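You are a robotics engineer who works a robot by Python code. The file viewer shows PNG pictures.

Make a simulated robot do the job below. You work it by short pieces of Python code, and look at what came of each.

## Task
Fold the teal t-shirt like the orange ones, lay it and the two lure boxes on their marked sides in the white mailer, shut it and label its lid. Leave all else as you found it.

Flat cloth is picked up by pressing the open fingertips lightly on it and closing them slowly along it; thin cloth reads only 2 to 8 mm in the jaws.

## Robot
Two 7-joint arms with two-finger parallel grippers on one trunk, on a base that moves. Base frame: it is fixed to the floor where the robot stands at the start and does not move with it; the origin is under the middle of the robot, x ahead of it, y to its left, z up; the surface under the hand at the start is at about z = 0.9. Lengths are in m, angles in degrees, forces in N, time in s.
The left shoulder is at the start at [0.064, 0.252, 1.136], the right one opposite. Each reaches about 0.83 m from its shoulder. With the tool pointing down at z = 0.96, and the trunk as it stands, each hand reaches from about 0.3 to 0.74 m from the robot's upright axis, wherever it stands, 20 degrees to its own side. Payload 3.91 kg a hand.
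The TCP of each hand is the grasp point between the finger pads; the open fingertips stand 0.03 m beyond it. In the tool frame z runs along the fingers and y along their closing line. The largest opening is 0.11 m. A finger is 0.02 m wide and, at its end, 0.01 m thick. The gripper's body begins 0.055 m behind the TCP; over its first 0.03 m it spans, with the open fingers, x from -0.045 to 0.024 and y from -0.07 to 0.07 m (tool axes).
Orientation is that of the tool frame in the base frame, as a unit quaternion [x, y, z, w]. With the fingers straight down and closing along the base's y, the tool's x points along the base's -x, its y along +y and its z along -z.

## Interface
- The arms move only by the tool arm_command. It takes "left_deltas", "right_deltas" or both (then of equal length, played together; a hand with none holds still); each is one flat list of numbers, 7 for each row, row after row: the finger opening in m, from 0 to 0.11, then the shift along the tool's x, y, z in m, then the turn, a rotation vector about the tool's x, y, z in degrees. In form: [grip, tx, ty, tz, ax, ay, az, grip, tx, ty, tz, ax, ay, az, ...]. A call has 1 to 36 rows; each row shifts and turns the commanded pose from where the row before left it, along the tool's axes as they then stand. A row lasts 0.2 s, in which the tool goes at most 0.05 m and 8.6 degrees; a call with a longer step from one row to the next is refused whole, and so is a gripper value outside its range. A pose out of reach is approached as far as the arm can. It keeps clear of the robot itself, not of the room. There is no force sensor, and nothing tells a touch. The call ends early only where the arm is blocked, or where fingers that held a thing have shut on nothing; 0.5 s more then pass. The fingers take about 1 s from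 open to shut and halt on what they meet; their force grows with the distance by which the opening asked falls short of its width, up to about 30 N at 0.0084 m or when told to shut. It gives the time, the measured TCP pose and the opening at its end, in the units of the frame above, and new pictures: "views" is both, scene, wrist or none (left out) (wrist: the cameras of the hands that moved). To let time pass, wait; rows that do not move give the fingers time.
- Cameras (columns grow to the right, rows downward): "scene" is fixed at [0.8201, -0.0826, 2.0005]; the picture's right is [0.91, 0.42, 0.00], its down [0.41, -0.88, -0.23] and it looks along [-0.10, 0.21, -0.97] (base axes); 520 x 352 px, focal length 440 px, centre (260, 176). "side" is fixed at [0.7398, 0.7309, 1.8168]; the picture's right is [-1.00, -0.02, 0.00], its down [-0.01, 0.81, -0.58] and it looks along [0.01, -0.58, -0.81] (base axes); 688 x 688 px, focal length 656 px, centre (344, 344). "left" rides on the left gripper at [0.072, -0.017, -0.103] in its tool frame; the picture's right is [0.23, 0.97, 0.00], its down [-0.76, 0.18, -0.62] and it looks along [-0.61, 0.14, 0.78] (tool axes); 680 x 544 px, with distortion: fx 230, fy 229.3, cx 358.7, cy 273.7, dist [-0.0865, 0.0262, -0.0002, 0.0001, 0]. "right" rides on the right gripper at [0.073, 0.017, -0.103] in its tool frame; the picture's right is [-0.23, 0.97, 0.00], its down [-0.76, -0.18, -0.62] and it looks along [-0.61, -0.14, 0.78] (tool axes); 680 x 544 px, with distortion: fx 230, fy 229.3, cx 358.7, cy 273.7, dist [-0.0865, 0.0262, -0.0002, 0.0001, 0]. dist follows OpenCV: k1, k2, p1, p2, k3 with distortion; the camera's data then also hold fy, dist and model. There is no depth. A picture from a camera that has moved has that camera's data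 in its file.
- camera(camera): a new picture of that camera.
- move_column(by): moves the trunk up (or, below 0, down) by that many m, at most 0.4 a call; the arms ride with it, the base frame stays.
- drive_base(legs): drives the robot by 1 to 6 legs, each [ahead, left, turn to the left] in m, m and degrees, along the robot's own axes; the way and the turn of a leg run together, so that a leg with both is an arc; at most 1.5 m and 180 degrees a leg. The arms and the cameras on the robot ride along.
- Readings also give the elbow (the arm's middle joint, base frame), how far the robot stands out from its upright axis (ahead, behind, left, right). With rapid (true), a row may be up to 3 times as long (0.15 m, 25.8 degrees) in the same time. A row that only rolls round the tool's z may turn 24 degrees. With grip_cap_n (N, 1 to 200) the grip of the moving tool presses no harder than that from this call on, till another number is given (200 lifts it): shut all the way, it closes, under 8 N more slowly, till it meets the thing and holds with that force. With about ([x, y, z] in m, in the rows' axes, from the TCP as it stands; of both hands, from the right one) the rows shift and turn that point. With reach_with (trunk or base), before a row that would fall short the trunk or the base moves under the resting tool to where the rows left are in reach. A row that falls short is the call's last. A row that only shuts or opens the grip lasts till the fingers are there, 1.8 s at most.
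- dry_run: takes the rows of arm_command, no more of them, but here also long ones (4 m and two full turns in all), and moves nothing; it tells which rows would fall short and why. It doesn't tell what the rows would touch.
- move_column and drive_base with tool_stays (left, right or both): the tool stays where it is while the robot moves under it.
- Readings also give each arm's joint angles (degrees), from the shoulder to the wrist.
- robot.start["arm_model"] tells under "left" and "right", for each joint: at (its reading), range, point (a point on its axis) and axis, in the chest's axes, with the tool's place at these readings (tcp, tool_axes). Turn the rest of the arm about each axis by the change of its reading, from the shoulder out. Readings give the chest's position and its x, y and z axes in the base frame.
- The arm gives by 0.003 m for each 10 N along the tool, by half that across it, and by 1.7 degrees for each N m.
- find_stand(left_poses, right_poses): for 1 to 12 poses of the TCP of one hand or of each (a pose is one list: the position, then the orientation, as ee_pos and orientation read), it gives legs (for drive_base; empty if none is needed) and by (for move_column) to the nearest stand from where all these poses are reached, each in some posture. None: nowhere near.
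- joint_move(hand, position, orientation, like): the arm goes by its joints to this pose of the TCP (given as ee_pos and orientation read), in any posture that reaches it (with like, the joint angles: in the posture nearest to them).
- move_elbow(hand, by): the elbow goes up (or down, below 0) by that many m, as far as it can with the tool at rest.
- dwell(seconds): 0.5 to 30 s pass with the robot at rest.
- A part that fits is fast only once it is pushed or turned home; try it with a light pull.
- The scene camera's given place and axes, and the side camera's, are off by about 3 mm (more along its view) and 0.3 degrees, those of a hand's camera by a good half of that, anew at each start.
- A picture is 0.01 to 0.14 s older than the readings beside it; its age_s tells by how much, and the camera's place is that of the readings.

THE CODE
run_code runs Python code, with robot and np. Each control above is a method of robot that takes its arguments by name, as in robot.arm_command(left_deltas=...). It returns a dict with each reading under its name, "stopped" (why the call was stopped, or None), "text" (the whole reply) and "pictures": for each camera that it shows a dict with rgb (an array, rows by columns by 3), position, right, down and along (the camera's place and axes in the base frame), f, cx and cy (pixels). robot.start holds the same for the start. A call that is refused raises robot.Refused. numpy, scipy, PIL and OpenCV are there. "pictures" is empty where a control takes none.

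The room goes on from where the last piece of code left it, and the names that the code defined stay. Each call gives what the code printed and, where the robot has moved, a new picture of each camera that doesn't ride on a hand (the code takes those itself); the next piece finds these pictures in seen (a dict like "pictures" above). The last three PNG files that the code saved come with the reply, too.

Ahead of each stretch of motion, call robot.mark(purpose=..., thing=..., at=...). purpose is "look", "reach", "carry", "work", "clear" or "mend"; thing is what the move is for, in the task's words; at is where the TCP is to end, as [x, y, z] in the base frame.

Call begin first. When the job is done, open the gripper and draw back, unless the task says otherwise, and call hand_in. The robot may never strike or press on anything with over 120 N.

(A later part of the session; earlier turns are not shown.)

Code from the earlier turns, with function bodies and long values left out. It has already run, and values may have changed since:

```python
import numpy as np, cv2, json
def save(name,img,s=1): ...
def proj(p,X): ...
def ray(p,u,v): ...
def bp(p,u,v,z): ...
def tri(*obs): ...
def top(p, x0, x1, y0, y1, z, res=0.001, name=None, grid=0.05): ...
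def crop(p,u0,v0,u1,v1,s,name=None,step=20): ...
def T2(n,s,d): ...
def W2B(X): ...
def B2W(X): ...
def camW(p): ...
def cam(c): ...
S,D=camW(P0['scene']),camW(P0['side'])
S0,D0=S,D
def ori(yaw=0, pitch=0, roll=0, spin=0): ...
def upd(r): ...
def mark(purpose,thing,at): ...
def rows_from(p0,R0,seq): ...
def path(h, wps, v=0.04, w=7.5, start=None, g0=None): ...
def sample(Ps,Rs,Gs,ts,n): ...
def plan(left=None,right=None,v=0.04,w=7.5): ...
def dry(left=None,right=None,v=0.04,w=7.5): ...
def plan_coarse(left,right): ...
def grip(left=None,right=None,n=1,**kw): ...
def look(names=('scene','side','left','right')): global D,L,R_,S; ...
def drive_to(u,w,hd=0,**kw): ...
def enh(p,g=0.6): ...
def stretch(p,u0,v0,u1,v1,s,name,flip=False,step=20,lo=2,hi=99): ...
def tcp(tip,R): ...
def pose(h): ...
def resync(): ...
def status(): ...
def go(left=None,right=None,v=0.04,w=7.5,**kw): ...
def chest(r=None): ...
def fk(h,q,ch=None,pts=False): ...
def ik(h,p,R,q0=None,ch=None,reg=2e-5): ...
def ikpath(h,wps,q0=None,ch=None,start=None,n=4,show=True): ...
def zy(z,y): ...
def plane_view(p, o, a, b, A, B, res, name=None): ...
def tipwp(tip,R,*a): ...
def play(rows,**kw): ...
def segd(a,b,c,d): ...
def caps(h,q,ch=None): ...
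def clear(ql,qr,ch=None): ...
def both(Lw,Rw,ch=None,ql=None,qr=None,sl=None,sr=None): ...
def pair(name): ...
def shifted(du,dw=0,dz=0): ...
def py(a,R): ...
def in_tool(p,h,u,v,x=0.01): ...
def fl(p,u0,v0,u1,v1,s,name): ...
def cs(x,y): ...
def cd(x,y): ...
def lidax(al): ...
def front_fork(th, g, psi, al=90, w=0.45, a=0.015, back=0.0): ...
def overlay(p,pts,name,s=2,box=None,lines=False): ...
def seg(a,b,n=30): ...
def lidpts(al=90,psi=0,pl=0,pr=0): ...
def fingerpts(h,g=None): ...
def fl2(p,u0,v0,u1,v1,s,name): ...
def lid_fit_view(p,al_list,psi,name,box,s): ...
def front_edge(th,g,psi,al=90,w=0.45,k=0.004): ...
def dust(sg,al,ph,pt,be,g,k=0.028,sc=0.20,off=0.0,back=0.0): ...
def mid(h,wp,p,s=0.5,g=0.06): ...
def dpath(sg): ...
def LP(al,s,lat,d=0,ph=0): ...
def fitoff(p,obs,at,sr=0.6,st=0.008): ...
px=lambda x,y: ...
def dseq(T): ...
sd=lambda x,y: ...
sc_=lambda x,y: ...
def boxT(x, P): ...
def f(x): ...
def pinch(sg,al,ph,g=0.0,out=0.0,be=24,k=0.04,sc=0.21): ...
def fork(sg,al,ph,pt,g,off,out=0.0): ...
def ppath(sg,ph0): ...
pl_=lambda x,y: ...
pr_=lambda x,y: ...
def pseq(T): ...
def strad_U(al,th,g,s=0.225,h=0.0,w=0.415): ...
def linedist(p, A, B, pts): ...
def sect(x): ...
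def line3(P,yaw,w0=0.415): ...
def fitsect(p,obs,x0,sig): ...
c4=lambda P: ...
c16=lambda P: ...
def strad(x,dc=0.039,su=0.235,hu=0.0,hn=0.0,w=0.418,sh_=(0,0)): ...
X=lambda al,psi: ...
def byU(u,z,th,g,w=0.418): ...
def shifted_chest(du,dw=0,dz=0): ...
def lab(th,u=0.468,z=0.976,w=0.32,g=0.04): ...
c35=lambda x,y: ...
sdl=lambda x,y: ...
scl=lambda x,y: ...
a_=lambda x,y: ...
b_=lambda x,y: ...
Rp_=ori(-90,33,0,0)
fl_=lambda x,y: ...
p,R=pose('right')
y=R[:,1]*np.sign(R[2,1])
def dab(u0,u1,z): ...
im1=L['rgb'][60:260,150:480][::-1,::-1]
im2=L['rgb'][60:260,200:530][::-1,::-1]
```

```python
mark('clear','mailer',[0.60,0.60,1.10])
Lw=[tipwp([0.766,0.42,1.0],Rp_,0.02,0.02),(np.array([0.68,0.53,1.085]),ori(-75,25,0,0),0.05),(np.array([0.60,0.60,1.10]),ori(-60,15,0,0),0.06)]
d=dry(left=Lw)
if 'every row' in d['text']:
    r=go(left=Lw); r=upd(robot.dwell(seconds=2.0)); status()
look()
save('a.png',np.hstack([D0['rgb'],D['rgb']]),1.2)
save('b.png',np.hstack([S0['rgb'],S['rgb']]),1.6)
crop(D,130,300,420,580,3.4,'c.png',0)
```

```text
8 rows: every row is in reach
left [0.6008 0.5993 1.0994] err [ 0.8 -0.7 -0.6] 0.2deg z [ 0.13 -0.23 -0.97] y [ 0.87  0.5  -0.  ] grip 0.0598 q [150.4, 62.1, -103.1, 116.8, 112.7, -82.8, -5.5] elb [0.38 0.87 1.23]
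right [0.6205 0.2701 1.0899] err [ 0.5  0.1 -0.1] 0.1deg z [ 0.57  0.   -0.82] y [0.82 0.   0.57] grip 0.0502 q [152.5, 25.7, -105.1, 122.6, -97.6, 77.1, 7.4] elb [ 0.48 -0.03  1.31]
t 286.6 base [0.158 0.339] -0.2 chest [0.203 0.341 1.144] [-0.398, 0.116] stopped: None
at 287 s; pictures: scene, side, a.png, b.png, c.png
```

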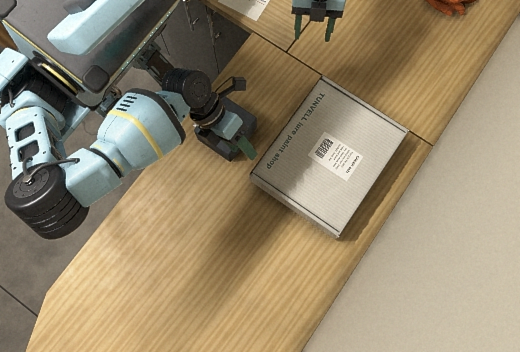

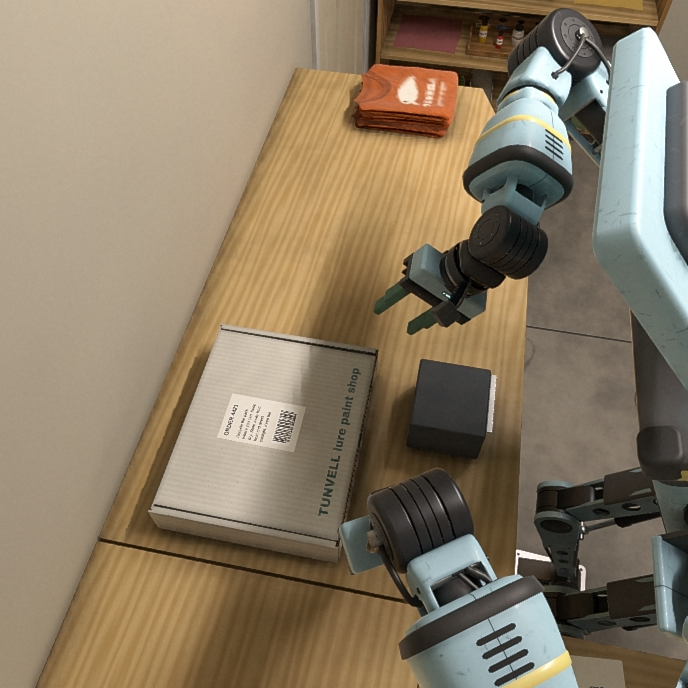

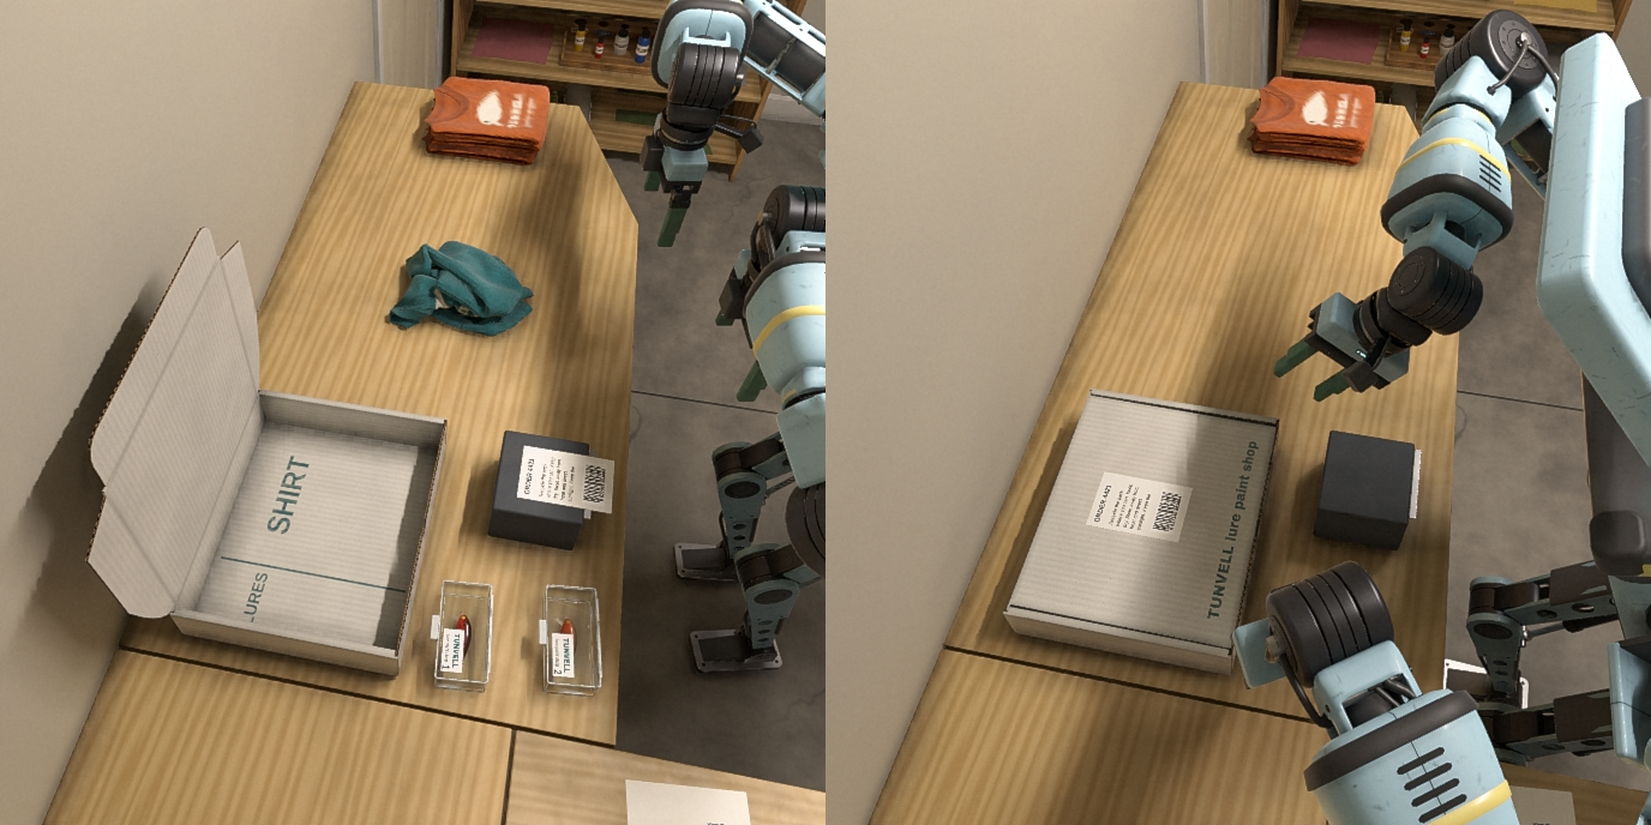

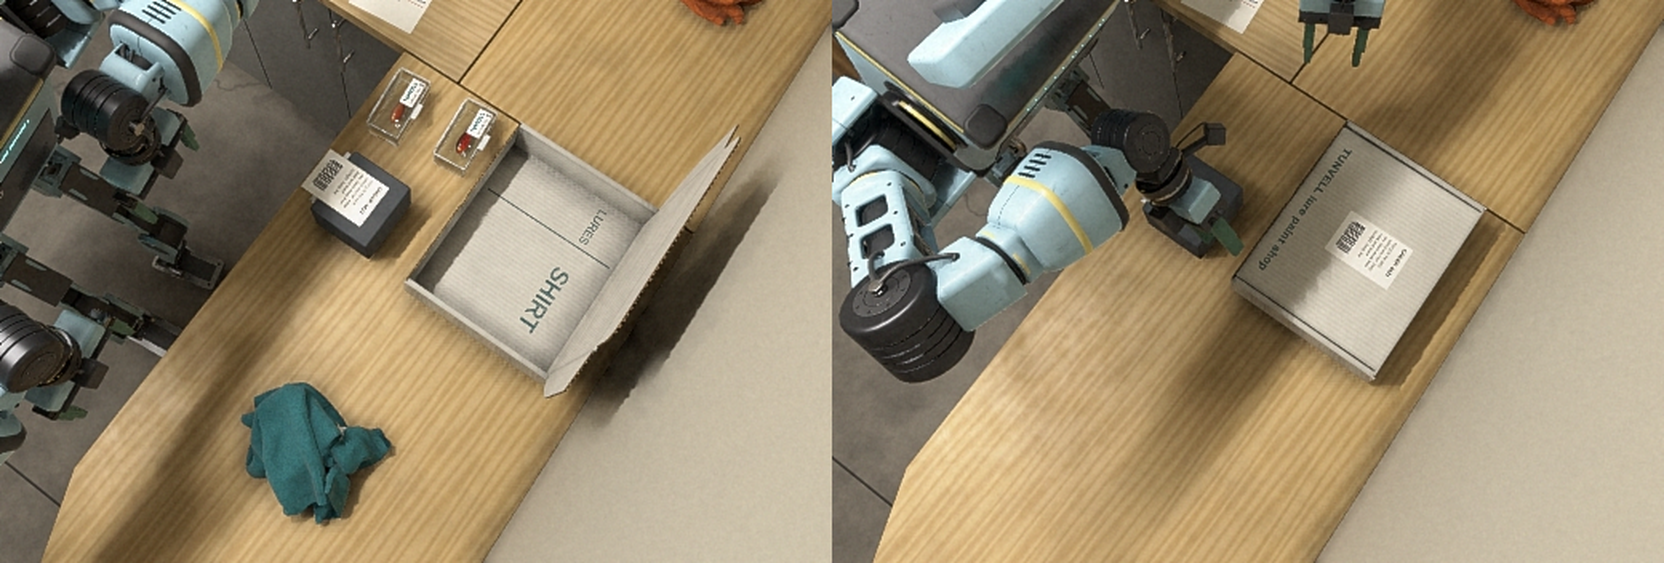

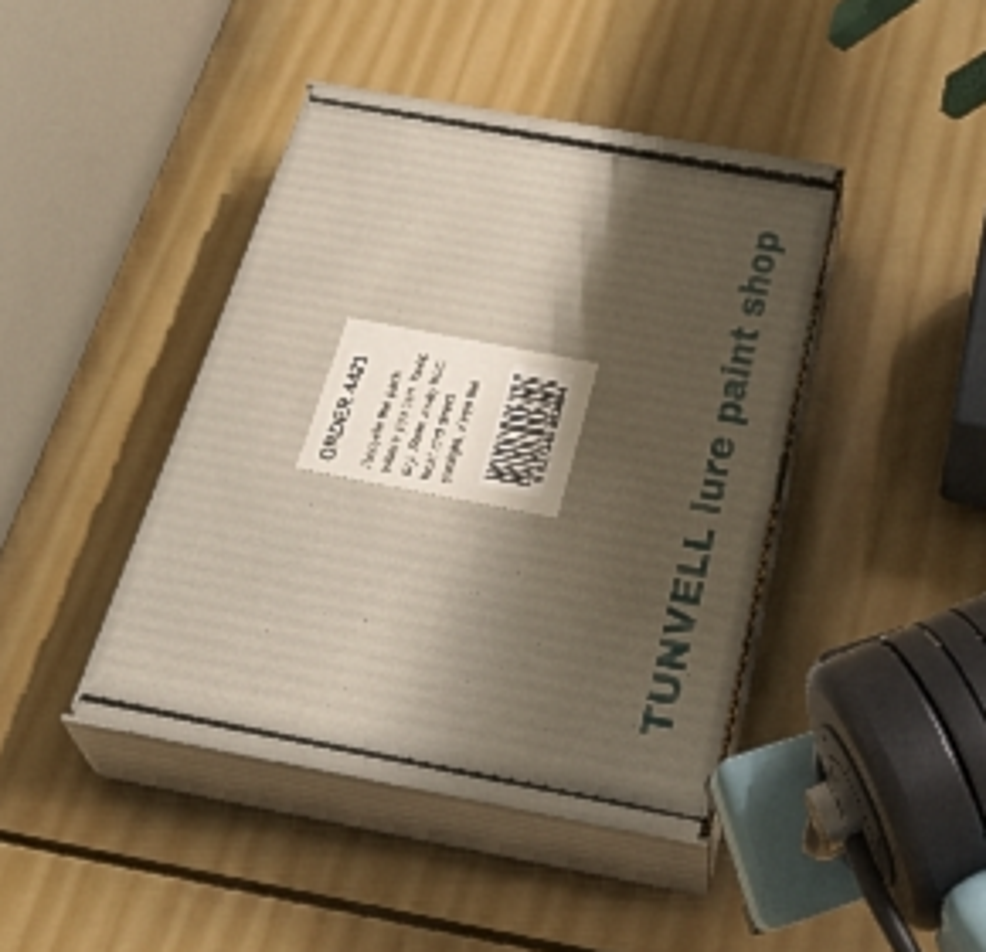

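Request:
hand_in()

```text
Handed in.
```

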